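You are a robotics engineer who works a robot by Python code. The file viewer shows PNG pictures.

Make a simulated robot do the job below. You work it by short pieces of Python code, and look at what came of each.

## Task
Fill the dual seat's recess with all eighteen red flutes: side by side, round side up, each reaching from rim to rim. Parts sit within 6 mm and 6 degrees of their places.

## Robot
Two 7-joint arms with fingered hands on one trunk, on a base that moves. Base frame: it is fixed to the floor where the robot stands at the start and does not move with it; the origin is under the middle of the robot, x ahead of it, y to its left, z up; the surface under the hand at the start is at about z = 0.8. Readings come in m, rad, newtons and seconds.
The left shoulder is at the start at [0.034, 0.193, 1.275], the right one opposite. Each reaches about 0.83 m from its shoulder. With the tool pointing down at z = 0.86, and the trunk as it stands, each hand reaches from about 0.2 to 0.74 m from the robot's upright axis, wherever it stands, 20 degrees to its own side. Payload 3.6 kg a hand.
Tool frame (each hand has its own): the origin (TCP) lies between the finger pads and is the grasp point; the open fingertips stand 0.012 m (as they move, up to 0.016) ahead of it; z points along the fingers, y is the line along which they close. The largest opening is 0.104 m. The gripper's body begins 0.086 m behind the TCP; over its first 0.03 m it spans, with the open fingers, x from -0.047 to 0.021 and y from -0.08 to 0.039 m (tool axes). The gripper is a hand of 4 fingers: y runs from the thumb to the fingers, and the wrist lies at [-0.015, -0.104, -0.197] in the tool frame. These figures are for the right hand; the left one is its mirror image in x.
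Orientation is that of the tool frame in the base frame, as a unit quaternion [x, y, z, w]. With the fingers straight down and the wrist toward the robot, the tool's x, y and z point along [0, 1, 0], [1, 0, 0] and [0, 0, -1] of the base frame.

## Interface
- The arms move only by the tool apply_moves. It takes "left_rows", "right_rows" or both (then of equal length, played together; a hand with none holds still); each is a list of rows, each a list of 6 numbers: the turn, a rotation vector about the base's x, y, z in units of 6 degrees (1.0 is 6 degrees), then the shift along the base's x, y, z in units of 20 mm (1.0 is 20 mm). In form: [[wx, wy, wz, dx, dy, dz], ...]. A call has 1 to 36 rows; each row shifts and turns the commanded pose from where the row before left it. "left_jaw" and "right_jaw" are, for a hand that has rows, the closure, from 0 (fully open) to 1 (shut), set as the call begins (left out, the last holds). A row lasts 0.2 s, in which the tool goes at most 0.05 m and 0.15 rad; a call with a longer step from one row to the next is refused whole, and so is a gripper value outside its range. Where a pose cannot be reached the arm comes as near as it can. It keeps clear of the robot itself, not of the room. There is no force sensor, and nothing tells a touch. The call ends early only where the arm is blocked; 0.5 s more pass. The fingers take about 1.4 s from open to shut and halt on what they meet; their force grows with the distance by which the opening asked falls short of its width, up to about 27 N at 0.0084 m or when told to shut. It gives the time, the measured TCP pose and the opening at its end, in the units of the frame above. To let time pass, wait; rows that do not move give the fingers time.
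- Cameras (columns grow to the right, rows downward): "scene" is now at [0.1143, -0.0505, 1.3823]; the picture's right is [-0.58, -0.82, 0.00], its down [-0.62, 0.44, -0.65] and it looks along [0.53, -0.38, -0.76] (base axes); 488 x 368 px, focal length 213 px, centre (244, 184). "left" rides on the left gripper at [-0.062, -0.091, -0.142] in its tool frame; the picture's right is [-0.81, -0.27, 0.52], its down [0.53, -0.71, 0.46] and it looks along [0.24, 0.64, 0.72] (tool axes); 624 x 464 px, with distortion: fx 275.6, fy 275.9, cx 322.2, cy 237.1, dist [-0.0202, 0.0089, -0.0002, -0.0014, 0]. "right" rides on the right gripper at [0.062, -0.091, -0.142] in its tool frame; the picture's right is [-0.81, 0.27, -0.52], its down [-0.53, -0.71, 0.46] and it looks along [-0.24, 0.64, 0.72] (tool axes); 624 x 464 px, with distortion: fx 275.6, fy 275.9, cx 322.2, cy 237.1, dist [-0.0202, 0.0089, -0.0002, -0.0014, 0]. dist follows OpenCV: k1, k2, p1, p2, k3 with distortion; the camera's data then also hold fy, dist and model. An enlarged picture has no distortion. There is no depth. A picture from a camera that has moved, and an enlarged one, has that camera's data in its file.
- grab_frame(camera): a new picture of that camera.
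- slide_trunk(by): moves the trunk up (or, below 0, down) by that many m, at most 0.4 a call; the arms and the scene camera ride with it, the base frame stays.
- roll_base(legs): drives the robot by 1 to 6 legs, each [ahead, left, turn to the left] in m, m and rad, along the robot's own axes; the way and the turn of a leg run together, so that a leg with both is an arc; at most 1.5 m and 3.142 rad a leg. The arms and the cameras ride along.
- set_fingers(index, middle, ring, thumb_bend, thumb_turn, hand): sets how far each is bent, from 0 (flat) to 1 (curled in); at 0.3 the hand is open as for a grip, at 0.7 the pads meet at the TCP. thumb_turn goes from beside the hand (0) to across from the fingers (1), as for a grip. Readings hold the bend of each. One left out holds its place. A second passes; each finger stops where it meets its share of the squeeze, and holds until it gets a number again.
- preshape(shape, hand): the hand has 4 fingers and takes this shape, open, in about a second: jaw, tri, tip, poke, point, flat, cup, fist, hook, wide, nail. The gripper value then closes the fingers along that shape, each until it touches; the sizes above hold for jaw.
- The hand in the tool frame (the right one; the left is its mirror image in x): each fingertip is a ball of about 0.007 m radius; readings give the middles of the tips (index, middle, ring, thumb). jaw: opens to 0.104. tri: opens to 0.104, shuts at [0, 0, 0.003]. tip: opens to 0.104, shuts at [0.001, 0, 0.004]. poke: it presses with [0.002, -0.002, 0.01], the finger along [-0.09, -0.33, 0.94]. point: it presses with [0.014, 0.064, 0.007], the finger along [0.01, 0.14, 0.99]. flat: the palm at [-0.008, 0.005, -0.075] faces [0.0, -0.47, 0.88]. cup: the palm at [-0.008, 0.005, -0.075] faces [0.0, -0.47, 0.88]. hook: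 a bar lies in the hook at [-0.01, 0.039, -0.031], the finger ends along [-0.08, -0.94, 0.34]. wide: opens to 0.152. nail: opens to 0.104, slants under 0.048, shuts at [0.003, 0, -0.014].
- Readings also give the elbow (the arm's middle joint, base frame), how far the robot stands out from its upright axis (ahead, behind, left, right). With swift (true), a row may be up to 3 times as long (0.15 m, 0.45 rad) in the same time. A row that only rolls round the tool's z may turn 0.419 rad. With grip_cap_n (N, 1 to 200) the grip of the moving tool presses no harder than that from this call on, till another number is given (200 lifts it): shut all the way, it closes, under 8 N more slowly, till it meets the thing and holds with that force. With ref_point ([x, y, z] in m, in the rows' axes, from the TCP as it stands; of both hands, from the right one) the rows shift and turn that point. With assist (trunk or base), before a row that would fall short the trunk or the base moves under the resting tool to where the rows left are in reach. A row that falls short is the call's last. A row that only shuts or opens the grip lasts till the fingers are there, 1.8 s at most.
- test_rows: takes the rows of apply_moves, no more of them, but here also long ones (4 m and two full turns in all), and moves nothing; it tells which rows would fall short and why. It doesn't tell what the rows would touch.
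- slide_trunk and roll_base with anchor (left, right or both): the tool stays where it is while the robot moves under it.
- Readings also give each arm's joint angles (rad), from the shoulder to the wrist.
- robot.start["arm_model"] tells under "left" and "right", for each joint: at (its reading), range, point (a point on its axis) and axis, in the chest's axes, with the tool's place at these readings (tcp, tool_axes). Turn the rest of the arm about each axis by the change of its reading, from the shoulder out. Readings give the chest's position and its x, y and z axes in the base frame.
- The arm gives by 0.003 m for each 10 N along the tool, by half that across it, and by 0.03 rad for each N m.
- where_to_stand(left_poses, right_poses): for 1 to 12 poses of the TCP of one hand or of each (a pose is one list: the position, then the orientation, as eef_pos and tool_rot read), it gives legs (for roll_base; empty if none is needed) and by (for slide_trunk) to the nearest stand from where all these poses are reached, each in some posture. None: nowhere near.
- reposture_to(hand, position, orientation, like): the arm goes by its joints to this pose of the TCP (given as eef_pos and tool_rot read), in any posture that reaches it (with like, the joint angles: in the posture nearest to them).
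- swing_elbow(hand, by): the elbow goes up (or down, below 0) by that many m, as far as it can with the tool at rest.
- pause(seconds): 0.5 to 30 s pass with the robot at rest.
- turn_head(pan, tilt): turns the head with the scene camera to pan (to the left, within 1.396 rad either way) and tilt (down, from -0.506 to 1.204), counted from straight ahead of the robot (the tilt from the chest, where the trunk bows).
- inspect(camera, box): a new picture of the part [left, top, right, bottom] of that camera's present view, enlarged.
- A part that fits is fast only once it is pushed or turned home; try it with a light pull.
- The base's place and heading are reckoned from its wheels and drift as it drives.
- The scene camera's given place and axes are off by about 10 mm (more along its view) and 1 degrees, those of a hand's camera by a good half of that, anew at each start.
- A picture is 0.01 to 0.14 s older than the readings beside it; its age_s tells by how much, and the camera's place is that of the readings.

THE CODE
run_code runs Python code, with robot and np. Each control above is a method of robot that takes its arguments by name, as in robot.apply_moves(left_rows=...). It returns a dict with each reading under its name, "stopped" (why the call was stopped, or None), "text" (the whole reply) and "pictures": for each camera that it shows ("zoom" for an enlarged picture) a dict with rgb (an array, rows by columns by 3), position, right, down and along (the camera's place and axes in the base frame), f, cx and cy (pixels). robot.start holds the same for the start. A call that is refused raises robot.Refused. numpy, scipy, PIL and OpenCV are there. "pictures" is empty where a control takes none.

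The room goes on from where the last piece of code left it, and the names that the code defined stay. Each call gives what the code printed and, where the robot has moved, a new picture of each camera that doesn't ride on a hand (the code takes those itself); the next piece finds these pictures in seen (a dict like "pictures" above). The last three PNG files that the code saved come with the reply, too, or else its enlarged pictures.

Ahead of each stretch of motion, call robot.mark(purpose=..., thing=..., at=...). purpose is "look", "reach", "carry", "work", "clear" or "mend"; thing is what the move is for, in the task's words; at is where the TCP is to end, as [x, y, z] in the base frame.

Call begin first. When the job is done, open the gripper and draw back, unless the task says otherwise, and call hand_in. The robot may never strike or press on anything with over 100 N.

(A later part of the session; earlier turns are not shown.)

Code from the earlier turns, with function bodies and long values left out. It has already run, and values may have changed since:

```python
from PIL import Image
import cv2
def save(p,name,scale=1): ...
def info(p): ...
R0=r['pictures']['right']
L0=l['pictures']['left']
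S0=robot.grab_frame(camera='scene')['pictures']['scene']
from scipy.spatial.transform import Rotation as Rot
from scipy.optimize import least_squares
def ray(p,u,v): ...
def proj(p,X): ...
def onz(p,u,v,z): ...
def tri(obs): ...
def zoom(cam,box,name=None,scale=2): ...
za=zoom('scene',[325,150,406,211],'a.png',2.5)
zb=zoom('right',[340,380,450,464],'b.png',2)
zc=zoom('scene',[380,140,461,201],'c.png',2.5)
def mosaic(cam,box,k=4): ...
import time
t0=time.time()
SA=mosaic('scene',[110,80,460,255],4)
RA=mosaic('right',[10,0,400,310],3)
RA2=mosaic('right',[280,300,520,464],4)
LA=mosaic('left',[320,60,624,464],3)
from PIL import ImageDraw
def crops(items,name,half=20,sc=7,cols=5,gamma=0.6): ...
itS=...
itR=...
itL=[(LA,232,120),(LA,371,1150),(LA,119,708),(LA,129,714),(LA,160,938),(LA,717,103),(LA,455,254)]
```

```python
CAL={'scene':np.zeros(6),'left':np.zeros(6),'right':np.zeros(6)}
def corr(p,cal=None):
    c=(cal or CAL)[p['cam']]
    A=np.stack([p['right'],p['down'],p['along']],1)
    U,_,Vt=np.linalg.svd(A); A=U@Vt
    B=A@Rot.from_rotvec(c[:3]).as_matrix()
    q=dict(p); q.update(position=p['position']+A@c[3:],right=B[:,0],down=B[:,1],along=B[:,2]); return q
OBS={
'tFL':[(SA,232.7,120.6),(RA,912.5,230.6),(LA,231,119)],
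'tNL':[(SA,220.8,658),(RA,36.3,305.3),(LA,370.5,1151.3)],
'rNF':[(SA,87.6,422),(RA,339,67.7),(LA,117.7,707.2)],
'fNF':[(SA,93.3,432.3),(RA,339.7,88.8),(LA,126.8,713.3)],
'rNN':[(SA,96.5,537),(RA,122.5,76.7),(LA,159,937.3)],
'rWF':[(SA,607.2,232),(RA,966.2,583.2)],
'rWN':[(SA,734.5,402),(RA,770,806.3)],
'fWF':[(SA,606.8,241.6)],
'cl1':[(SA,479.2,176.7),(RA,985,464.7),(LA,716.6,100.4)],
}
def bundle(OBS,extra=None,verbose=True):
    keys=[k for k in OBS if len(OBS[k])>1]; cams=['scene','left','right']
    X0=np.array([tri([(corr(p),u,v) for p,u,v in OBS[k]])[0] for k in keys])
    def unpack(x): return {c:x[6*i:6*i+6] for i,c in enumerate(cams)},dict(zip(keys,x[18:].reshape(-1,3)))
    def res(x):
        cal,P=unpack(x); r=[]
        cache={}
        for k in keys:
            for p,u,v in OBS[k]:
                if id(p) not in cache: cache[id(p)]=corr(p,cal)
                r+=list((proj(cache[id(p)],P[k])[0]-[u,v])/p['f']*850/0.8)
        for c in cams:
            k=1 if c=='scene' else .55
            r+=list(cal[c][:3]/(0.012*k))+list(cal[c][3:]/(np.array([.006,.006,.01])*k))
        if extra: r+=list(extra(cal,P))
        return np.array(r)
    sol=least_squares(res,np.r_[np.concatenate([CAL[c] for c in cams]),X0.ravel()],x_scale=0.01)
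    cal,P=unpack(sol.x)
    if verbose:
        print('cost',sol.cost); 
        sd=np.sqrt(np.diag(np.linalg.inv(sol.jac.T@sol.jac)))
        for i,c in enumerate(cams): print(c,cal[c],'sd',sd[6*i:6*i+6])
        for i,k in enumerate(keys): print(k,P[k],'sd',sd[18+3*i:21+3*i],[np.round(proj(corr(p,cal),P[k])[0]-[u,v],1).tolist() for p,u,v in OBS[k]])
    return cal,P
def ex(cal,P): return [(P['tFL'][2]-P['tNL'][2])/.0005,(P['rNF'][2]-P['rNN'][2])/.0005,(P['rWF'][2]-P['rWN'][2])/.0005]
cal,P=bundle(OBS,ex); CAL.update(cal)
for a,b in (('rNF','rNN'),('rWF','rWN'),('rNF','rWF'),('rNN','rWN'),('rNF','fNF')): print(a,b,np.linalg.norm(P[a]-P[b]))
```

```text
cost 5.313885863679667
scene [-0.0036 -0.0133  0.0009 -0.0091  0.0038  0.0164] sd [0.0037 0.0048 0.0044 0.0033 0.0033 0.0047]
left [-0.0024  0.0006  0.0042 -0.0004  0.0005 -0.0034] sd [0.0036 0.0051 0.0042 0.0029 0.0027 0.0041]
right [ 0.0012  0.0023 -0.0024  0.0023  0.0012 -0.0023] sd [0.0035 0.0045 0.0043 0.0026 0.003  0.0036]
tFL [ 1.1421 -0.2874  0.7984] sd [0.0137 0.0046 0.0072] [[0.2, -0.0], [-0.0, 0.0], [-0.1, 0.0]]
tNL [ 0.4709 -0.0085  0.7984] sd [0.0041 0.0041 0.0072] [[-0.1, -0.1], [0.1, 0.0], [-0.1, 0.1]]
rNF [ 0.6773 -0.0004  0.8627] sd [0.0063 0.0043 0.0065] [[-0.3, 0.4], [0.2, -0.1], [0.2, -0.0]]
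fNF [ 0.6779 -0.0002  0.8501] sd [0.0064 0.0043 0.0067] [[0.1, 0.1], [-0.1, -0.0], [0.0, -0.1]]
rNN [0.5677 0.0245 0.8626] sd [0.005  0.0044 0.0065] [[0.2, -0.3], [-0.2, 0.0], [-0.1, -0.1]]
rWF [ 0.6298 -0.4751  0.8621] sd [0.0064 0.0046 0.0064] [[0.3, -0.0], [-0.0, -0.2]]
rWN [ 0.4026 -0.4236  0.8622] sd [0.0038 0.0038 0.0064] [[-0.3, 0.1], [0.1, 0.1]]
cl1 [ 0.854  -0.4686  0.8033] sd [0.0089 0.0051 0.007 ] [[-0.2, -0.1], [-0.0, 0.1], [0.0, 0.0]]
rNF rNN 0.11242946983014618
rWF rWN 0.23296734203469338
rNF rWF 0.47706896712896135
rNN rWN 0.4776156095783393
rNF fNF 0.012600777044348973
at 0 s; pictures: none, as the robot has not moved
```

```python
za['cam']='scene'; zc['cam']='scene'; zb['cam']='right'; S0['cam']='scene'; R0['cam']='right'; L0['cam']='left'
th=np.arctan2(*(P['tFL']-P['tNL'])[[1,0]]); print(np.degrees(th))
def TF(X): 
    X=np.array(X); return np.array([np.cos(th)*X[0]+np.sin(th)*X[1],-np.sin(th)*X[0]+np.cos(th)*X[1],X[2]])
def FT(X): 
    X=np.array(X); return np.array([np.cos(th)*X[0]-np.sin(th)*X[1],np.sin(th)*X[0]+np.cos(th)*X[1],X[2]])
for k in P: print(k,TF(P[k]))
A,B,C=corr(za),corr(zb),corr(zc)
print('R2 far-left corner',tri([(A,659/2.5,398/2.5),(B,386/2,456/2)]))
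print('R2 near-left corner',tri([(A,725/2.5,468/2.5),(B,339/2,607/2)]))
print('L1 near-right corner',tri([(A,752/2.5,617/2.5),(B,108/2,791/2)]))
zt=0.803
for n,pp in {'L1':[(214,630),(290,705),(752,617)],'L2':[(127,495),(195,567),(622,490)],'L3':[(57,371),(93,438)],'R1':[(928,490),(980,563)],'R2':[(659,398),(725,468)],'R3':[(822,230),(862,303)],'R4':[(842,125),(884,165)]}.items():
    print(n,[TF(onz(A,u/2.5,v/2.5,zt))[:2] for u,v in pp])
def topdown(p,z,box,res=0.0004):
    x0,x1,y0,y1=box
    xs=np.arange(x1,x0,-res); ys=np.arange(y1,y0,-res)
    XX,YY=np.meshgrid(xs,ys,indexing='ij')
    W=FT([XX.ravel(),YY.ravel(),np.full(XX.size,z)]).T
    uv=proj(p,W).reshape(*XX.shape,2).astype(np.float32)
    return cv2.remap(p['rgb'],uv[...,0],uv[...,1],cv2.INTER_CUBIC)
g=lambda c,gm=0.65:(255*(c/255.)**gm).astype(np.uint8)
Image.fromarray(g(topdown(corr(SA),0.82,[0.43,0.93,-0.92,-0.38]))).save('a.png')
Image.fromarray(g(topdown(corr(RA2),0.803,[0.43,0.93,-0.92,-0.38]))).save('b.png')
```

```text
-22.56615829407711
tFL [1.165  0.1729 0.7984]
tNL [0.4381 0.1729 0.7984]
rNF [0.6256 0.2595 0.8627]
fNF [0.626  0.2599 0.8501]
rNN [0.5148 0.2405 0.8626]
rWF [ 0.7639 -0.197   0.8621]
rWN [ 0.5344 -0.2367  0.8622]
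cl1 [ 0.9684 -0.105   0.8033]
R2 far-left corner (array([ 0.2948, -0.6935,  0.8069]), [np.float64(0.0008460480185882945), np.float64(0.0008460480185881462)])
R2 near-left corner (array([ 0.2753, -0.6949,  0.7995]), [np.float64(0.0012587098127124668), np.float64(0.0012587098127124613)])
L1 near-right corner (array([ 0.2444, -0.6598,  0.8003]), [np.float64(0.000335654500380187), np.float64(0.00033565450038027997)])
L1 [array([ 0.5   , -0.3954]), array([ 0.4773, -0.4012]), array([ 0.477 , -0.5132])]
L2 [array([ 0.5405, -0.3955]), array([ 0.5175, -0.4002]), array([ 0.5167, -0.5066])]
L3 [array([ 0.5799, -0.3979]), array([ 0.5584, -0.3962])]
R1 [array([ 0.5012, -0.5746]), array([ 0.4795, -0.5722])]
R2 [array([ 0.5404, -0.5314]), array([ 0.5175, -0.5335])]
R3 [array([ 0.5816, -0.6028]), array([ 0.5573, -0.5969])]
R4 [array([ 0.614 , -0.6308]), array([ 0.5987, -0.632 ])]
at 0 s; pictures: a.png, b.png
```

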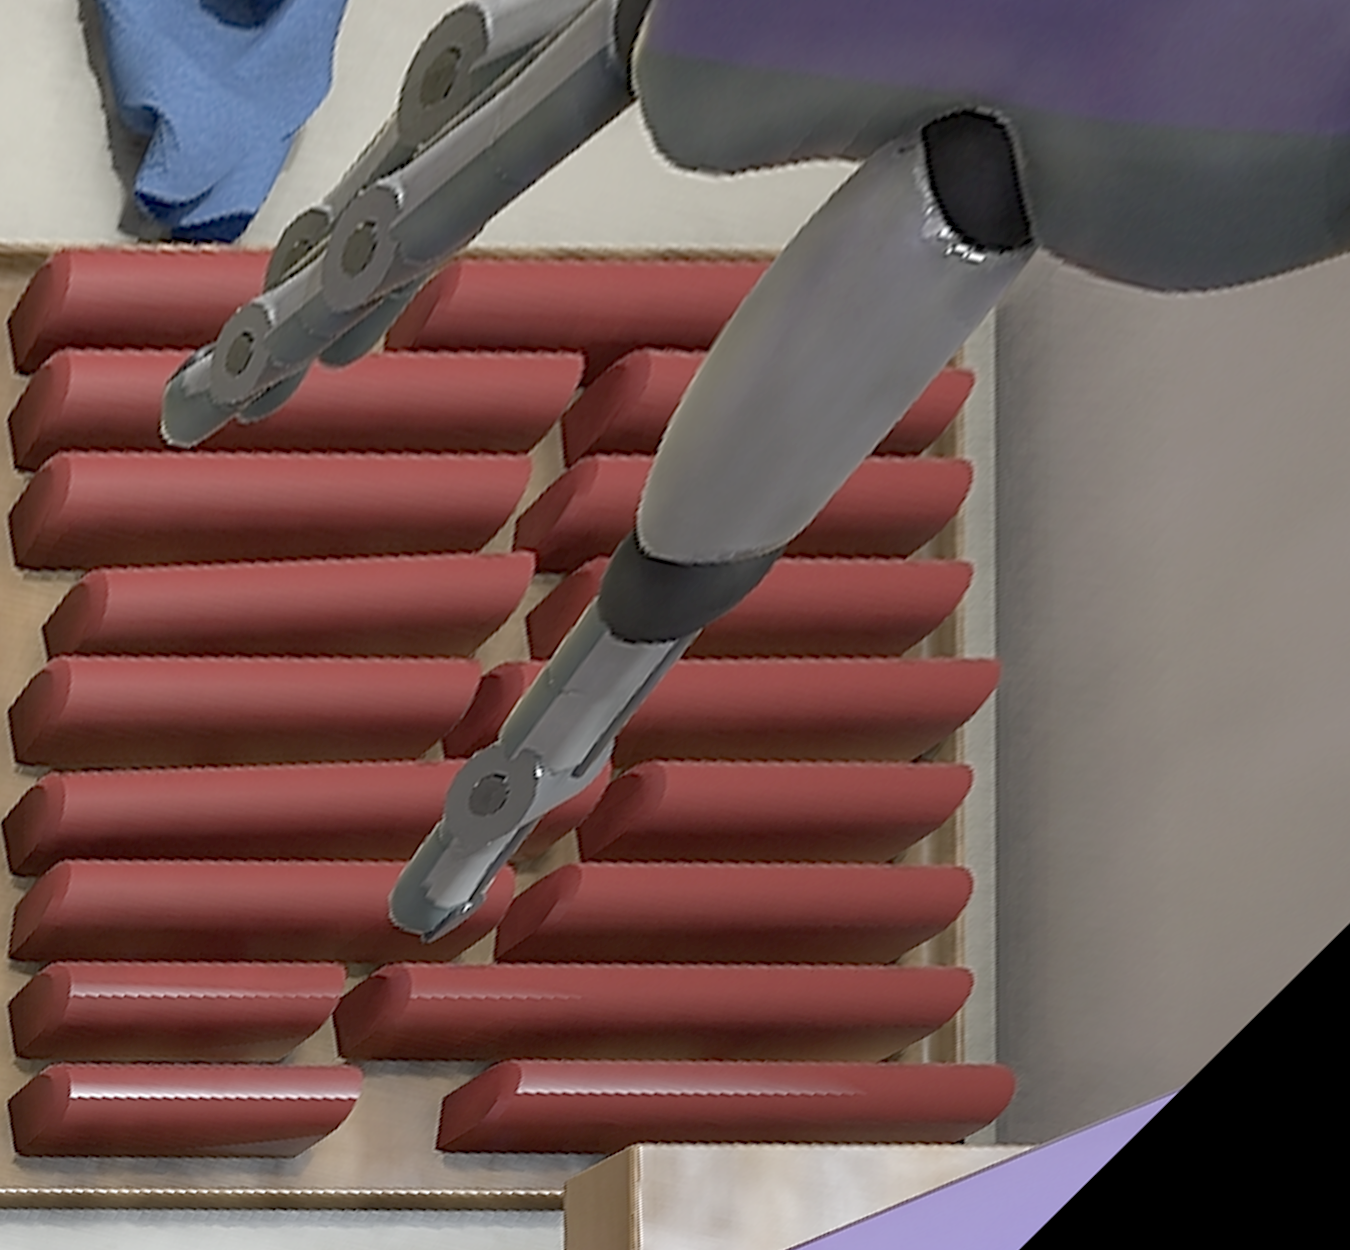

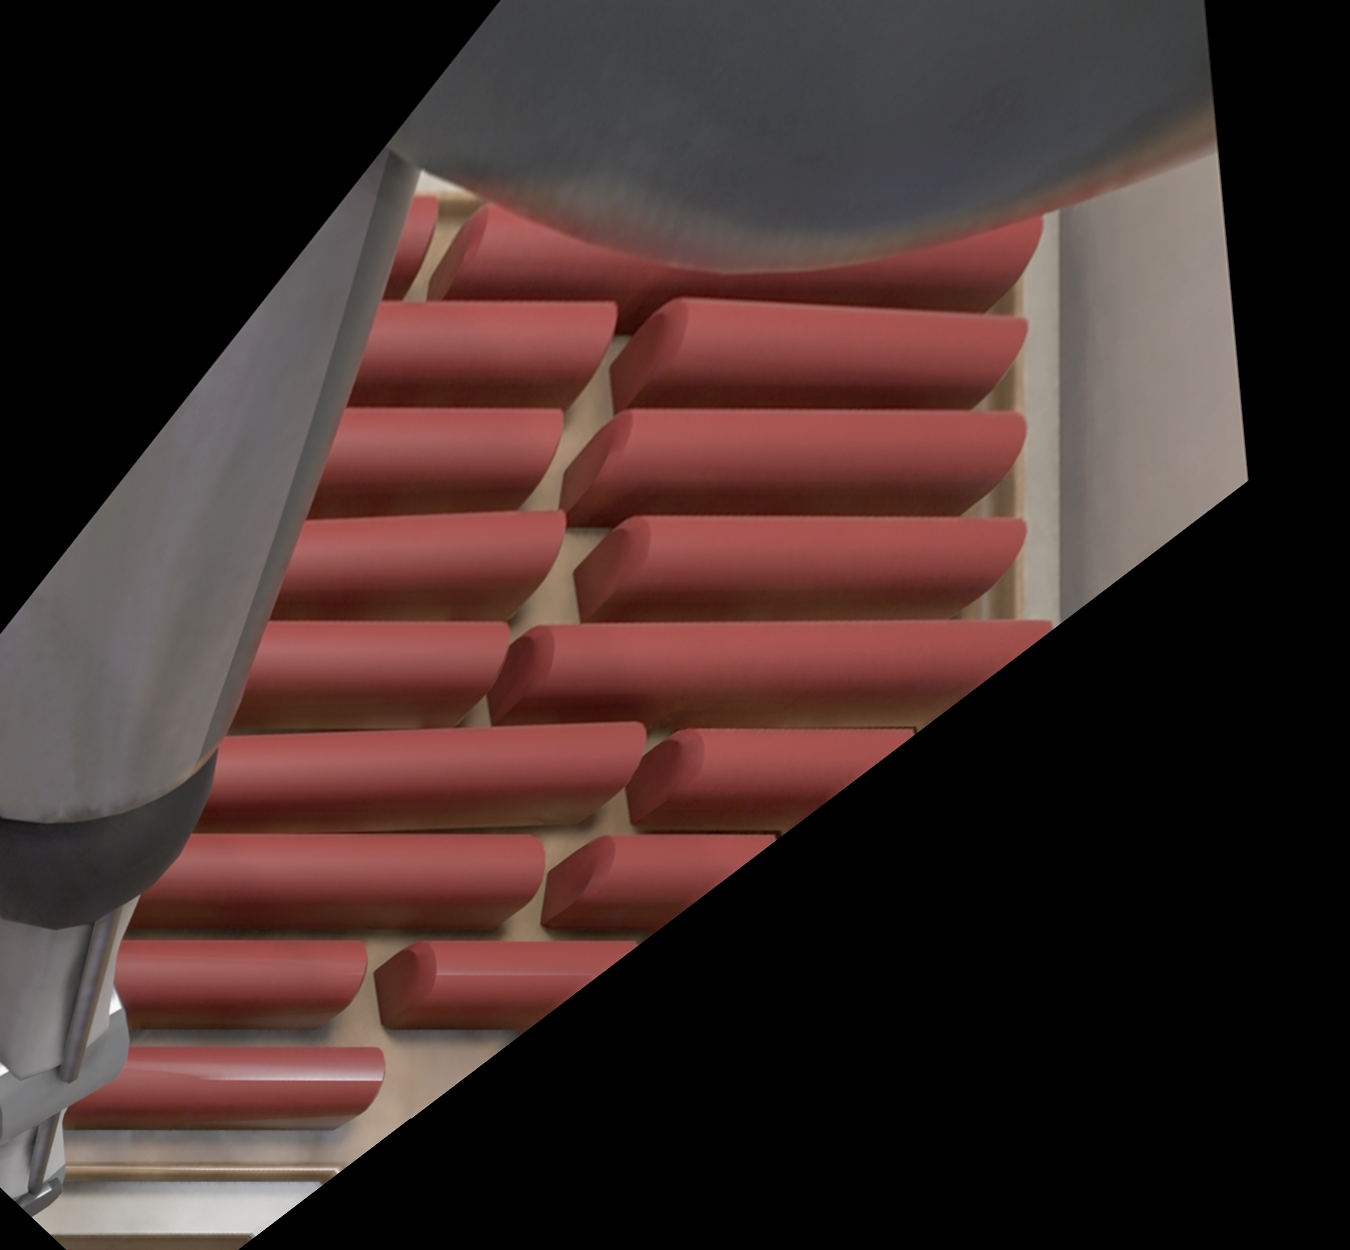

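```python
robot.mark(purpose='look',thing='the room beside the tray of flutes',at=[0.2923,-0.4224,1.0723])
r=robot.turn_head(pan=-1.15,tilt=1.0)
print(r['text'])
S1=robot.grab_frame(camera='scene')['pictures']['scene']; S1['cam']='scene'; print(info(S1))
save(S1,'a.png',2.5)
```

```text
time: 1.4
left_eef_pos: [0.5777, -0.0497, 1.112]
left_tool_rot: [0.707, 0.707, 0.001, 0.0]
left_opening: 0.1035
left_shape: jaw
left_bend: [0.3, 0.3, 0.3, 0.3, 0.97]
left_fingertips: [[-0.0066, 0.0582, 0.0032], [0.0104, 0.0589, 0.0042], [0.0282, 0.0605, 0.0006], [0.0006, -0.0588, 0.0014]]
left_joint angles: [1.777, 0.182, -1.367, 1.408, 0.874, -1.504, 1.176]
left_elbow: [0.3463, 0.2202, 1.262]
right_eef_pos: [0.2923, -0.4224, 1.0723]
right_tool_rot: [0.707, 0.707, -0.001, 0.0]
right_opening: 0.1038
right_shape: jaw
right_bend: [0.3, 0.3, 0.3, 0.3, 0.97]
right_fingertips: [[0.0063, 0.0572, 0.0032], [-0.0117, 0.0586, 0.0047], [-0.0285, 0.0586, 0.0005], [-0.0003, -0.0591, 0.0021]]
right_joint angles: [0.635, 2.344, -0.988, 2.34, 1.4, -0.147, 0.572]
right_elbow: [-0.0227, -0.4347, 1.4713]
trunk travel left (down, up): [-0.498, 0.038]
robot x, y, heading: [0.0009, -0.0006, -0.0]
stands out: [0.653, 0.26, 0.288, 0.532]
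chest position: [0.0155, -0.0006, 1.2809]
chest axes: [[0.9631, 0.0, -0.2693], [0.0, 1.0, 0.0], [0.2693, 0.0, 0.9631]]
head pan, tilt: [-1.148, 0.998]
{'position': array([ 0.075 , -0.0711,  1.371 ]), 'right': array([-0.9121, -0.4099,  0.    ]), 'down': array([-0.3446,  0.7669, -0.5414]), 'along': array([ 0.2219, -0.4938, -0.8408]), 'f': 213.3, 'cx': 244.0, 'cy': 184.0, 'age_s': 0.049, 'rgb': (368, 488, 3), 'cam': 'scene'}
at 1 s; pictures: scene, a.png
```

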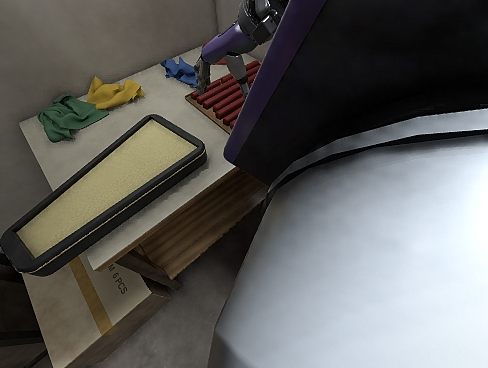

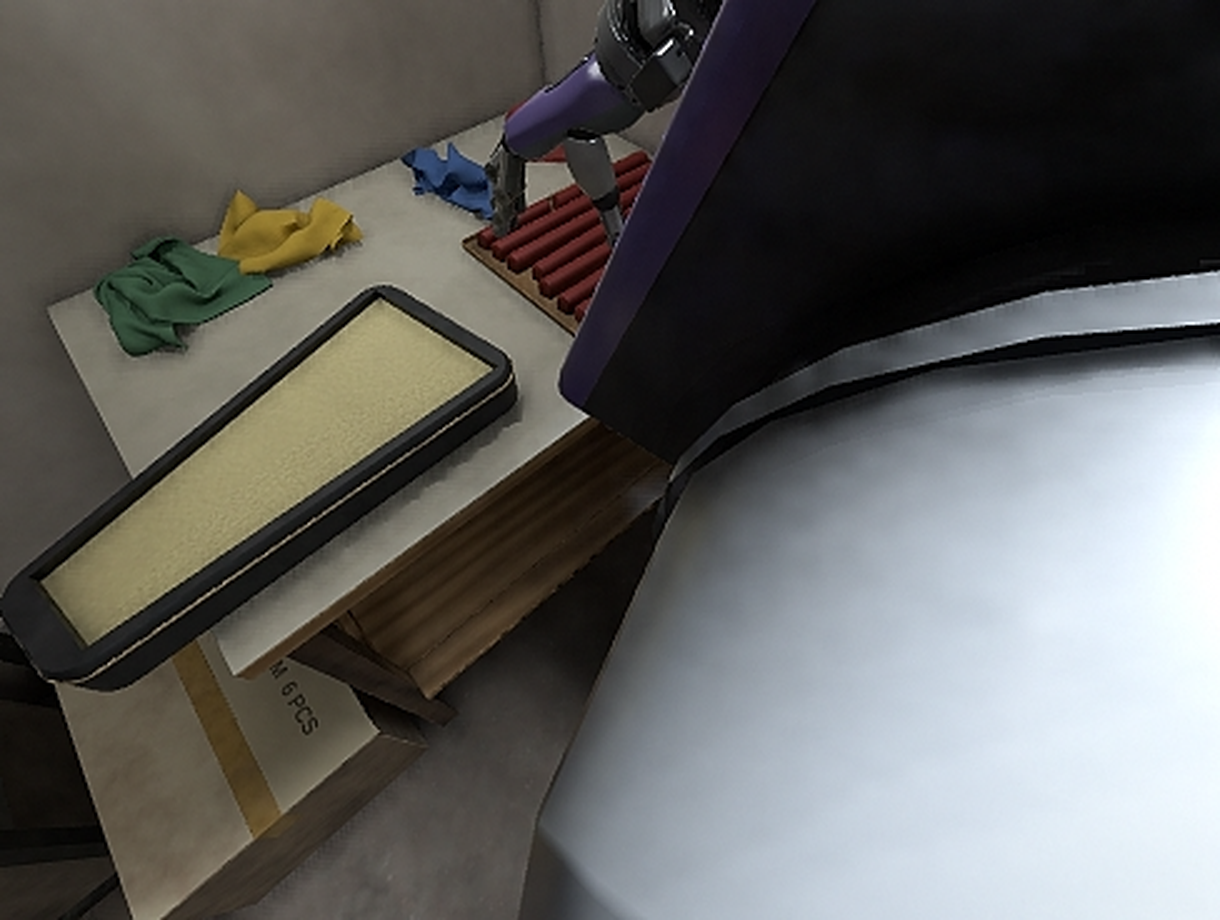

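```python
SB=mosaic('scene',[0,50,265,300],4)
c0=corr(S0)
for n,(u,v,z) in {'panel a':(897,652,0),'panel b':(1040,915,0),'leg L':(522,740,0),'leg R':(880,657,0),'box NR bottom':(498,750,0),'box NL bottom':(315,795,0),'white':(680,890,0.15)}.items(): print(n,TF(onz(c0,u/2.5,v/2.5,z)))
cc=corr(zc)
for z in (0.85,0.9,0.95,1.0,1.05): print('bench corner',z,TF(onz(cc,468/2.5,643/2.5,z)))
print('cam',TF(c0['position']))
cb=corr(SB)
it=[(SB,*proj(cb,P[k])[0]) for k in P]; print(list(P))
crops(it,'a.png')
save(SB,'b.png')
```

```text
panel a [ 0.4785 -0.8083  0.    ]
panel b [-0.0432 -0.7948  0.    ]
leg L [0.4816 0.1536 0.    ]
leg R [ 0.4763 -0.7593 -0.    ]
box NR bottom [0.4726 0.21   0.    ]
box NL bottom [0.4702 0.612  0.    ]
white [ 0.1411 -0.1109  0.15  ]
bench corner 0.85 [ 0.453  -0.6007  0.85  ]
bench corner 0.9 [ 0.4222 -0.5423  0.9   ]
bench corner 0.95 [ 0.3915 -0.4838  0.95  ]
bench corner 1.0 [ 0.3607 -0.4253  1.    ]
bench corner 1.05 [ 0.3299 -0.3668  1.05  ]
cam [0.1345 0.0044 1.3674]
['tFL', 'tNL', 'rNF', 'fNF', 'rNN', 'rWF', 'rWN', 'cl1']
at 1 s; pictures: a.png, b.png
```

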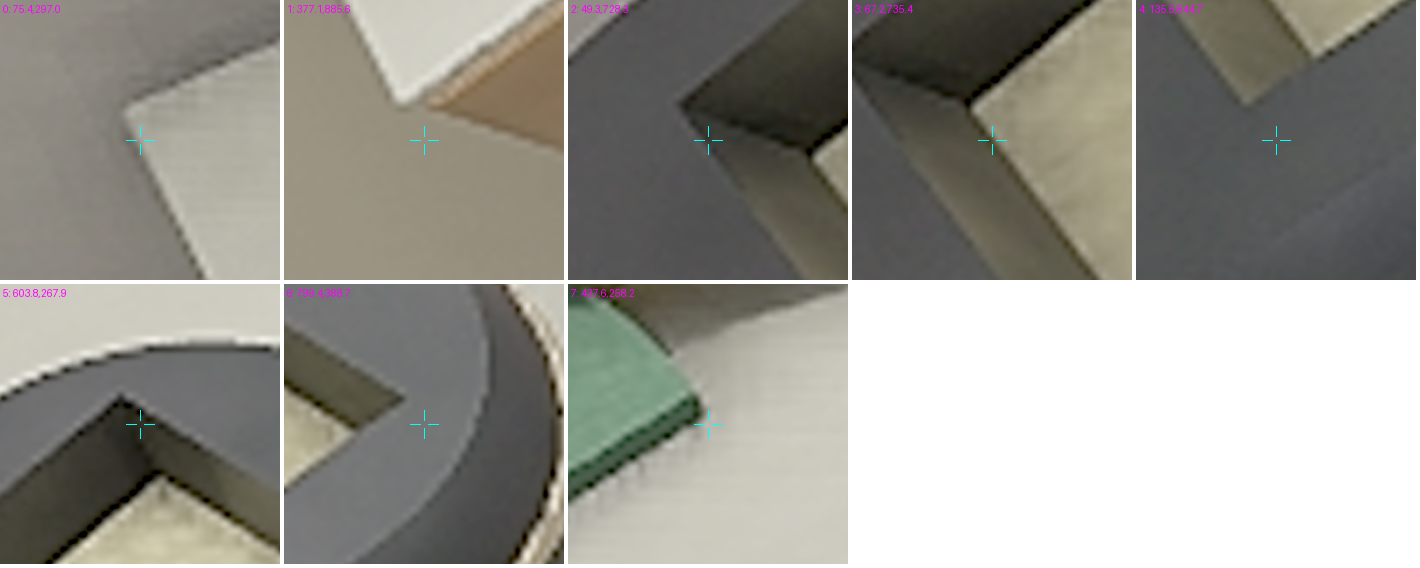

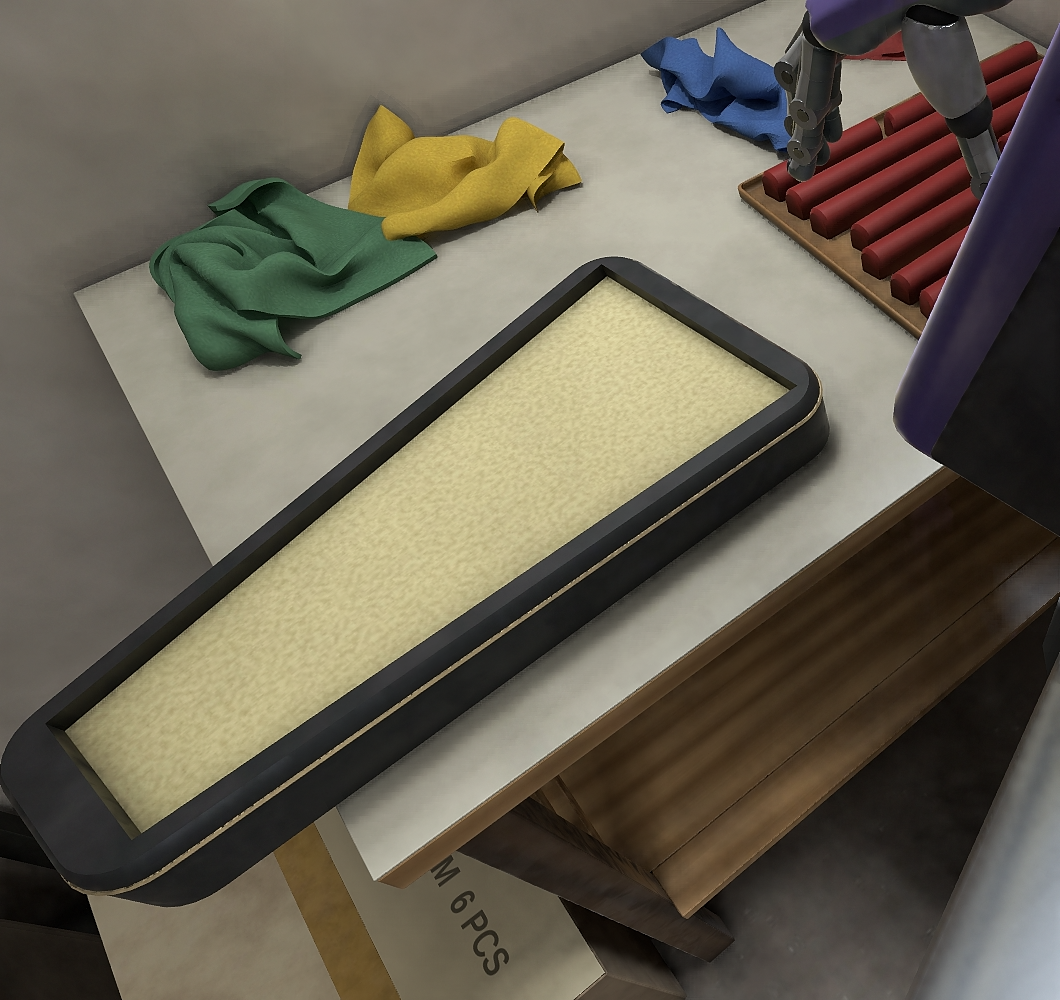

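```python
def addobs(p,items,offs):
    for (k,(pp,u,v)),o in zip(items,offs):
        if o is not None: OBS[k].append((pp,u+o[0]/7,v+o[1]/7))
addobs(SB,list(zip(P,it)),[(-17,-28),(-22,-33),(-30,-36),(-22,-36),(-30,-34),(-19,-29),(-18,-26),(-7,-28)])
cal,P=bundle(OBS,ex)
def toolR(yaw,lean=0,roll=0):
    """tool pointing down, tool y at base yaw; lean turns about tool y, roll about tool x"""
    y=np.array([np.cos(yaw),np.sin(yaw),0]); z=np.array([0,0,-1.]); x=np.cross(y,z)
    return np.stack([x,y,z],1)@Rot.from_rotvec([0,lean,0]).as_matrix()@Rot.from_rotvec([roll,0,0]).as_matrix()
def poseT(t,yawdeg,**k): return list(FT(t))+list(Rot.from_matrix(toolR(th+np.radians(yawdeg),**k)).as_quat())
def slotT(k):
    a=np.array([0.570,0.250]); b=np.array([0.649,-0.217]); return list(a+(b-a)*(k+.5)/18)+[0.87]
def wts(poses):
    r=robot.where_to_stand(right_poses=[[float(x) for x in p] for p in poses]); return r['text']
print(wts([poseT([0.49,-0.45,0.82],0)]))
print(wts([poseT([0.82,-0.66,0.82],0)]))
print(wts([poseT(slotT(0),-80)]))
print(wts([poseT(slotT(17),-80)]))
print(wts([poseT([0.53,-0.45,0.82],0),poseT(slotT(0),-80)]))
print(wts([poseT([0.82,-0.66,0.82],0),poseT(slotT(17),-80),poseT([0.49,-0.68,0.82],0)]))
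print(wts([poseT([0.82,-0.66,0.82],0),poseT(slotT(0),-80)]))
print(wts([poseT([0.82,-0.66,0.82],0),poseT(slotT(6),-80)]))
```

```text
cost 8.17041517198391
scene [-0.0016 -0.0112 -0.0033 -0.0072  0.0042  0.0195] sd [0.0027 0.0027 0.003  0.0016 0.0024 0.0026]
left [-0.004   0.0042  0.0009  0.0025  0.0013 -0.005 ] sd [0.0031 0.0038 0.0034 0.0019 0.0025 0.0038]
right [-0.0007  0.0035 -0.007   0.0036  0.0012 -0.0029] sd [0.0027 0.0039 0.003  0.0025 0.0021 0.0033]
tFL [ 1.1335 -0.289   0.8007] sd [0.0103 0.0041 0.0053] [[0.5, 0.2], [-0.1, -0.0], [-0.3, 0.0], [-0.0, -0.2]]
tNL [ 0.4674 -0.0135  0.8007] sd [0.0034 0.0013 0.0052] [[-0.1, -0.1], [0.1, 0.1], [0.0, 0.1], [-0.1, 0.1]]
rNF [ 0.6724 -0.0048  0.8641] sd [0.005  0.002  0.0049] [[-0.5, 0.2], [0.3, -0.2], [0.1, -0.0], [0.4, 0.1]]
fNF [ 0.6727 -0.0047  0.8516] sd [0.005 0.002 0.005] [[0.1, -0.0], [-0.0, 0.1], [0.2, -0.0], [-0.3, 0.1]]
rNN [0.5636 0.0198 0.864 ] sd [0.0041 0.0017 0.0049] [[-0.1, -0.4], [-0.3, 0.1], [-0.2, -0.1], [0.3, -0.1]]
rWF [ 0.6271 -0.4762  0.8648] sd [0.0053 0.0039 0.0049] [[0.2, -0.2], [0.0, -0.3], [0.2, 0.2]]
rWN [ 0.4011 -0.4254  0.8649] sd [0.0034 0.0032 0.0049] [[-0.2, 0.0], [0.1, 0.0], [0.1, 0.1]]
cl1 [ 0.8482 -0.4695  0.8066] sd [0.007  0.0044 0.0051] [[0.2, -0.0], [0.0, 0.3], [0.1, 0.1], [-0.8, 0.1]]
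legs: []
by: 0.0
legs: [[0.15, -0.3, 0.0]]
by: -0.1
legs: [[0.225, 0.075, 0.0]]
by: 0.0
legs: []
by: -0.1
legs: [[0.15, 0.075, 0.0]]
by: -0.3
legs: [[0.15, -0.3, 0.0]]
by: -0.1
legs: [[0.15, -0.225, 0.0], [0.0, 0.0, 0.524]]
by: -0.3
legs: [[0.15, -0.225, 0.0]]
by: -0.3
at 1 s; pictures: scene
```

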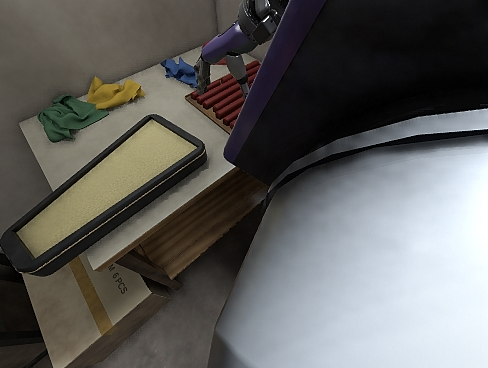

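```python
CAL.update(cal)
robot.mark(purpose='look',thing='the floor between the base and the table',at=[0.2923,-0.4224,1.0723])
r=robot.turn_head(pan=-0.3,tilt=1.1)
S2=robot.grab_frame(camera='scene')['pictures']['scene']; S2['cam']='scene'; print(info(S2))
Image.fromarray(g(cv2.resize(S2['rgb'],None,fx=2.5,fy=2.5,interpolation=cv2.INTER_CUBIC))).save('a.png')
```

```text
{'position': array([ 0.11  , -0.0209,  1.3636]), 'right': array([-0.2972, -0.9548,  0.    ]), 'down': array([-0.8503,  0.2646, -0.4549]), 'along': array([ 0.4343, -0.1352, -0.8906]), 'f': 213.3, 'cx': 244.0, 'cy': 184.0, 'age_s': 0.046, 'rgb': (368, 488, 3), 'cam': 'scene'}
at 3 s; pictures: scene, a.png
```

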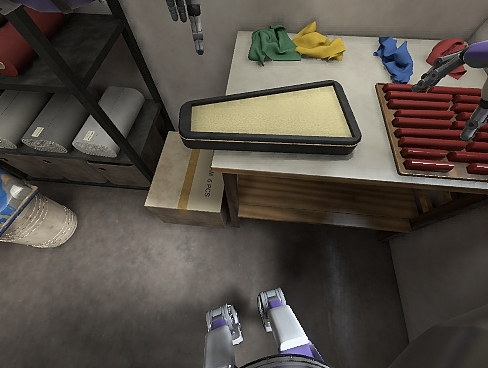

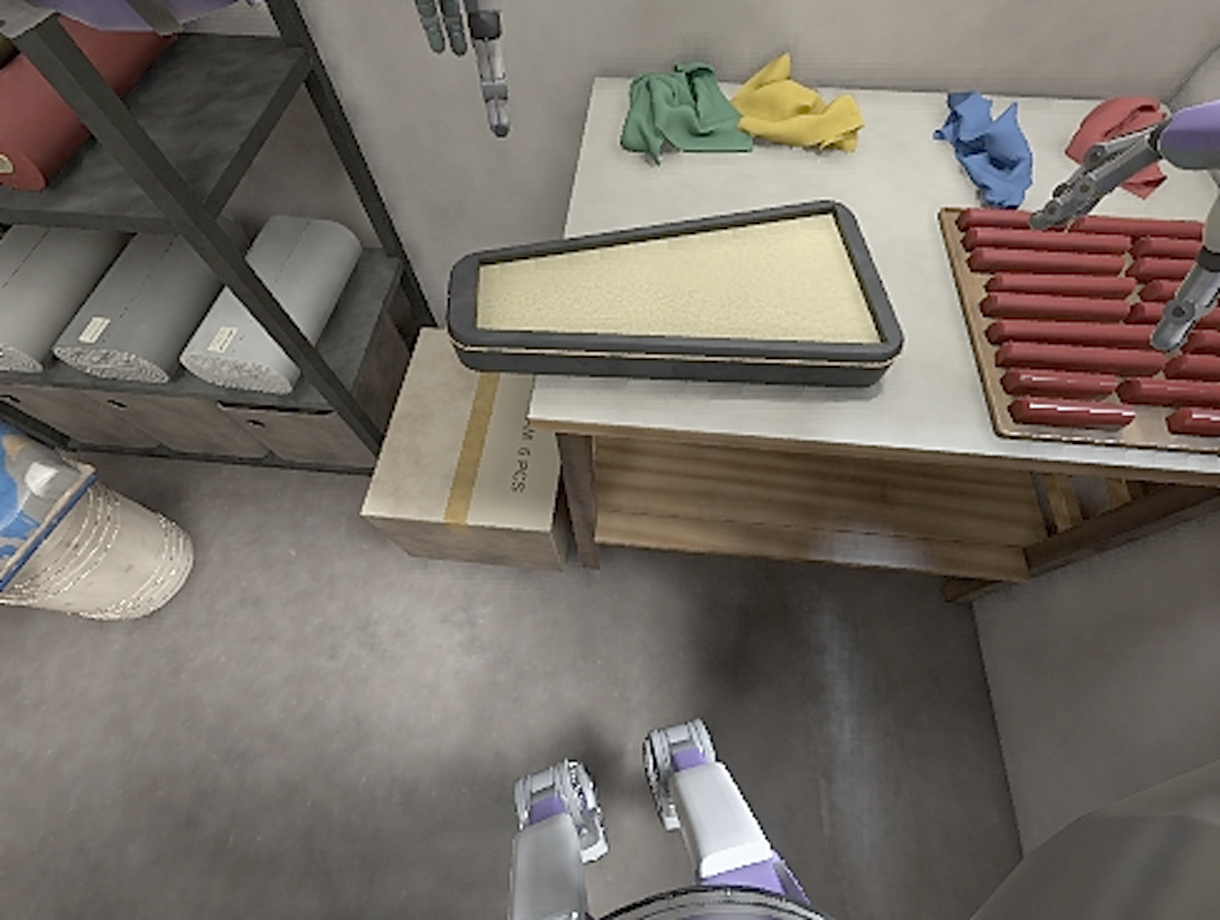

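```python
SC=mosaic('scene',[170,20,488,185],4)
AM={h:{k:np.array(v) for k,v in robot.start['arm_model'][h].items()} for h in ('left','right')}
def rod(a,t):
    K=np.array([[0,-a[2],a[1]],[a[2],0,-a[0]],[-a[1],a[0],0]]); return np.eye(3)+np.sin(t)*K+(1-np.cos(t))*K@K
for h in AM: AM[h]['axis']/=np.linalg.norm(AM[h]['axis'],axis=1)[:,None]
def fk(q,h='right',full=False):
    m=AM[h]; R=np.eye(3); t=np.zeros(3); pts=[]; axs=[]
    for i in range(7):
        p=m['point'][i]; a=m['axis'][i]
        pts.append(R@p+t); axs.append(R@a)
        Ri=rod(a,q[i]-m['at'][i]); t=R@(p-Ri@p)+t; R=R@Ri
    X=R@m['tcp']+t; Rt=R@m['tool_axes'].T
    return (X,Rt,np.array(pts),np.array(axs)) if full else (X,Rt)
def ik(X,Rt,q0,h='right',it=60,margin=0.05):
    m=AM[h]; q=np.array(q0,float); lo=m['range'][:,0]+margin; hi=m['range'][:,1]-margin
    for _ in range(it):
        x,R,pts,axs=fk(q,h,True)
        e=np.r_[X-x,0.3*Rot.from_matrix(Rt@R.T).as_rotvec()]
        if np.linalg.norm(e)<2e-4: break
        J=np.r_[np.cross(axs,x-pts).T,0.3*axs.T]
        free=np.ones(7,bool)
        for _2 in range(3):
            Jf=J*free; dq=Jf.T@np.linalg.solve(Jf@Jf.T+1e-3*np.eye(6),e)
            bad=free&(((q<=lo+1e-6)&(dq<0))|((q>=hi-1e-6)&(dq>0)))
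            if not bad.any(): break
            free&=~bad
        n=np.abs(dq).max(); 
        if n>0.3: dq*=0.3/n
        q=np.clip(q+dq,lo,hi)
    return q,np.linalg.norm(e)
x,R,pts,axs=fk(AM['right']['at'],full=True)
print(np.linalg.norm(pts[3]-pts[1]),np.linalg.norm(pts[5]-pts[3]),R.T@(pts[5]-x),R.T@axs[6])
print(max(np.linalg.norm(np.diff(fk(np.r_[AM['right']['at'][:3],e,AM['right']['at'][4:]],full=True)[2][[1,5]],axis=0)) for e in np.linspace(0.035,1,30)))
# probe the bow: how far ahead does a straight-down tool reach with which trunk height
cur=np.array(r['right_eef_pos'])
for x in (0.7,0.75,0.8,0.85,0.9,0.95,1.0):
    d=(np.array([x,-0.19,0.86])-cur)/0.02
    print(x,robot.test_rows(right_rows=[[0,0,0,*map(float,d)]])['text'])
```

```text
0.3133596176918781 0.2895116232554403 [-0.015  -0.1045 -0.1973] [-0.0001  0.6018  0.7986]
0.6028673869518322
0.7 every row is in reach
right fingertips at the last pose, as now bent (base frame): [[0.757, -0.184, 0.856], [0.758, -0.201, 0.855], [0.758, -0.218, 0.859], [0.64, -0.189, 0.857]]
0.75 right hand would fall short: row 1 (row 1: the arm is stretched; short by 0.053 m and 0.0 rad; the last pose is in reach with the trunk moved by -0.2 m; with assist the robot looks for a place from which the rows are in reach)
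right fingertips at the last pose, as now bent (base frame): [[0.807, -0.184, 0.856], [0.808, -0.201, 0.855], [0.808, -0.218, 0.859], [0.69, -0.189, 0.857]]
0.8 right hand would fall short: row 1 (row 1: the arm is stretched; short by 0.105 m and 0.0 rad; the last pose is in reach with the trunk moved by -0.25 m; with assist the robot looks for a place from which the rows are in reach)
right fingertips at the last pose, as now bent (base frame): [[0.857, -0.184, 0.856], [0.858, -0.201, 0.855], [0.858, -0.218, 0.859], [0.74, -0.189, 0.857]]
0.85 right hand would fall short: row 1 (row 1: the arm is stretched; short by 0.156 m and 0.0 rad; no clear posture reaches the last pose from here; it does with the base 0.1 m ahead and 0.0 to the left and the trunk moved by -0.3; with assist the robot looks for a place from which the rows are in reach)
right fingertips at the last pose, as now bent (base frame): [[0.907, -0.184, 0.856], [0.908, -0.201, 0.855], [0.908, -0.218, 0.859], [0.79, -0.189, 0.857]]
0.9 right hand would fall short: row 1 (row 1: the arm is stretched; short by 0.208 m and 0.0 rad; no clear posture reaches the last pose from here; it does with the base 0.2 m ahead and 0.0 to the left and the trunk moved by -0.15; with assist the robot looks for a place from which the rows are in reach)
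right fingertips at the last pose, as now bent (base frame): [[0.957, -0.184, 0.856], [0.958, -0.201, 0.855], [0.958, -0.218, 0.859], [0.84, -0.189, 0.857]]
0.95 right hand would fall short: row 1 (row 1: the arm is stretched; short by 0.26 m and 0.0 rad; no clear posture reaches the last pose from here; it does with the base 0.2 m ahead and 0.0 to the left and the trunk moved by -0.3; with assist the robot looks for a place from which the rows are in reach)
right fingertips at the last pose, as now bent (base frame): [[1.007, -0.184, 0.856], [1.008, -0.201, 0.855], [1.008, -0.218, 0.859], [0.89, -0.189, 0.857]]
1.0 right hand would fall short: row 1 (row 1: the arm is stretched; short by 0.31 m and 0.0 rad; no clear posture reaches the last pose from here; it does with the base 0.3 m ahead and 0.0 to the left and the trunk moved by -0.15; with assist the robot looks for a place from which the rows are in reach)
right fingertips at the last pose, as now bent (base frame): [[1.057, -0.184, 0.856], [1.058, -0.201, 0.855], [1.058, -0.218, 0.859], [0.94, -0.189, 0.857]]
at 3 s; pictures: scene, 069_zoom.png, 070_zoom.png, 071_zoom.png
```

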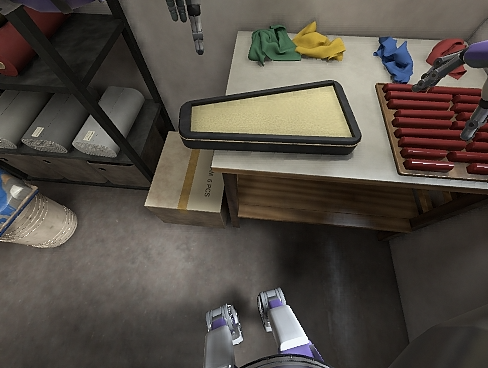

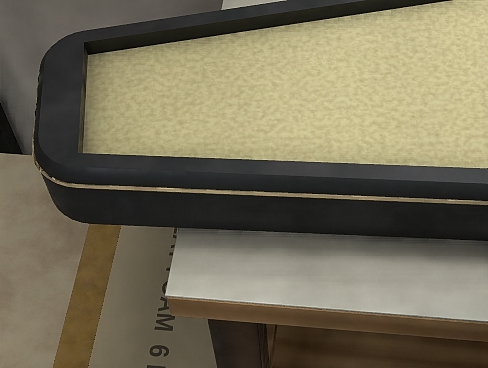

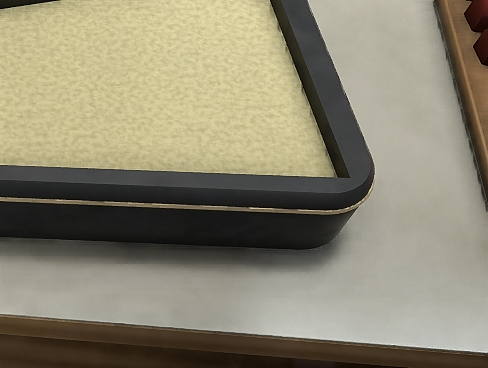

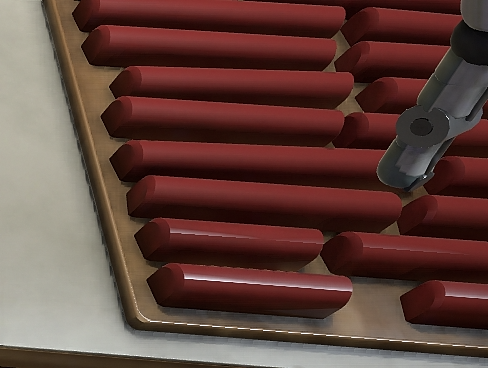

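```python
ORDER=['L2','L1','R4','R8','L9','R6','R7','R3','L5','L6','L3','L7','R5','R1','L8','R9','L4','R2']
NEAR={'L3','R1','R3','R7'}
def pickT0(n):
    k=ORDER.index(n); L=0.113+0.0067*k
    return np.array([0.489+0.0405*(int(n[1])-1),-0.398-L/2 if n[0]=='L' else -0.747+L/2,0.818])
def chest_guess(bx,by_,hd,dz):
    Rz=rod([0,0,1],np.radians(hd)); pitch=0.2727+1.0*(-dz)
    return np.array([bx,by_,0])+Rz@np.array([0.0155-0.25*dz,0,1.281+dz]),Rz@rod([0,1,0],pitch)
def swivel_solutions(X,Rt,h='right',n=24):
    """all postures: elbow on its circle, solved analytically-ish by seeded IK"""
    out=[]
    rng=np.random.default_rng(0); m=AM[h]
    for i in range(n):
        q0=rng.uniform(m['range'][:,0],m['range'][:,1])*0.5+0.5*np.array([1.2,0.8,-0.9,1.2,0,0,0])
        q,e=ik(X,Rt,q0,h,it=40)
        if e<1e-3: out.append(q)
    return out
def marg(q,h='right'):
    m=AM[h]['range']; return np.minimum(q-m[:,0],m[:,1]-q)
import itertools
t0=time.time()
for hd,bx,byy,dz in [(0,.22,-0.02,-.15),(20,.21,-0.04,-.15),(35,.2,-0.06,-.15),(20,.21,-0.04,-.08)]:
    cp,cR=chest_guess(bx,byy,hd,dz); print('stand',hd,bx,byy,dz,'shoulder',cp+cR@[0.02,-0.1926,0])
    for nm,t,yaw in [('R8',pickT0('R8'),0),('R9',pickT0('R9'),0),('R1',pickT0('R1'),0),('L1',pickT0('L1'),0),('s0',slotT(0),-80),('s3',slotT(3.7),-80),('s10',slotT(10),-80),('s17',slotT(17),-80),('s6',slotT(6),100)]:
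        X=cR.T@(np.array(t)-cp); Rt=cR.T@toolR(np.radians(yaw))
        sols=swivel_solutions(X,Rt,n=10)
        w=X+Rt@[-0.015,-0.1045,-0.1973]
        if sols:
            q=max(sols,key=lambda q:marg(q).min()); print('  ',nm,round(np.linalg.norm(w-[0.02,-0.1926,0]),3),np.round(q,2),round(marg(q).min(),2))
        else: print('  ',nm,round(np.linalg.norm(w-[0.02,-0.1926,0]),3),'none')
print(time.time()-t0)
```

```text
stand 0 0.22 -0.02 -0.15 shoulder [ 0.2912 -0.2126  1.1228]
   R8 0.622 none
   R9 0.618 none
   R1 0.471 [-0.22  0.82  1.12  1.54  1.38 -1.32 -0.71] 0.68
   L1 0.297 [ 1.51  2.17 -1.77  2.31  1.01 -0.33  0.47] 0.2
   s0 0.606 none
   s3 0.528 none
   s10 0.416 [ 2.24 -0.   -1.97  1.82 -1.42  1.77 -0.01] 0.23
   s17 0.345 [ 2.1   0.64 -1.88  2.12 -1.81  1.94 -0.29] 0.07
   s6 0.395 [ 1.55  0.35 -1.26  1.91  1.41 -1.22 -0.31] 0.61
stand 20 0.21 -0.04 -0.15 shoulder [ 0.3428 -0.1966  1.1228]
   R8 0.605 none
   R9 0.596 [ 0.8   1.22  0.26  0.49  1.3  -1.08 -0.82] 0.46
   R1 0.479 [-0.5   0.52  1.53  1.5   1.45 -1.36 -0.83] 0.65
   L1 0.299 [-0.76  0.19  1.27  2.3   1.32 -1.04 -0.31] 0.21
   s0 0.572 none
   s3 0.49 [ 2.37 -0.25 -2.19  1.44 -1.02  1.62  0.  ] 0.15
   s10 0.369 [ 2.2   0.39 -1.98  2.02 -1.42  1.83  0.18] 0.18
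   s17 0.292 [-0.73  2.15  0.87  2.33 -1.72  1.81 -0.12] 0.18
   s6 0.343 [ 1.17  0.58 -0.78  2.13  1.23 -1.46 -0.23] 0.39
stand 35 0.2 -0.06 -0.15 shoulder [ 0.3688 -0.1769  1.1228]
   R8 0.608 none
   R9 0.596 [ 0.28  1.63 -1.44  0.49  0.71  0.86  1.79] 0.46
   R1 0.497 [-0.63  0.3   1.7   1.4   1.54 -1.34 -0.93] 0.52
   L1 0.315 [ 0.49  2.16 -2.21  2.24  1.73  1.1   0.11] 0.28
   s0 0.545 [ 2.33 -0.31 -2.37  1.08 -0.82  1.67 -0.1 ] 0.09
   s3 0.461 [ 2.36  0.05 -2.22  1.59 -1.06  1.62  0.13] 0.35
   s10 0.338 [ 2.14  0.71 -1.94  2.15 -1.44  1.9   0.3 ] 0.1
   s17 0.262 [ 0.83 -0.34  0.56  2.44  1.79  1.95 -2.59] 0.06
   s6 0.311 [ 1.08  0.94 -0.7   2.25  1.29 -1.27 -0.11] 0.26
stand 20 0.21 -0.04 -0.08 shoulder [ 0.3269 -0.2024  1.1941]
   R8 0.626 none
   R9 0.619 none
   R1 0.496 [-0.51  0.51  1.34  1.4   1.45 -1.18 -0.91] 0.64
   L1 0.329 [-0.5   0.09  1.17  2.18  1.1  -1.17 -0.47] 0.33
   s0 0.594 none
   s3 0.515 [ 2.08 -0.27 -2.23  1.29 -1.18  1.61 -0.01] 0.13
   s10 0.4 [ 1.95  0.36 -2.02  1.89 -1.6   1.78  0.14] 0.23
   s17 0.329 [ 0.54 -0.32  0.22  2.18  2.02  1.94 -2.22] 0.06
   s6 0.378 [ 0.89  0.48 -0.69  1.98  1.07 -1.45 -0.45] 0.53
8.362963438034058
at 3 s; pictures: none, as the robot has not moved
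```

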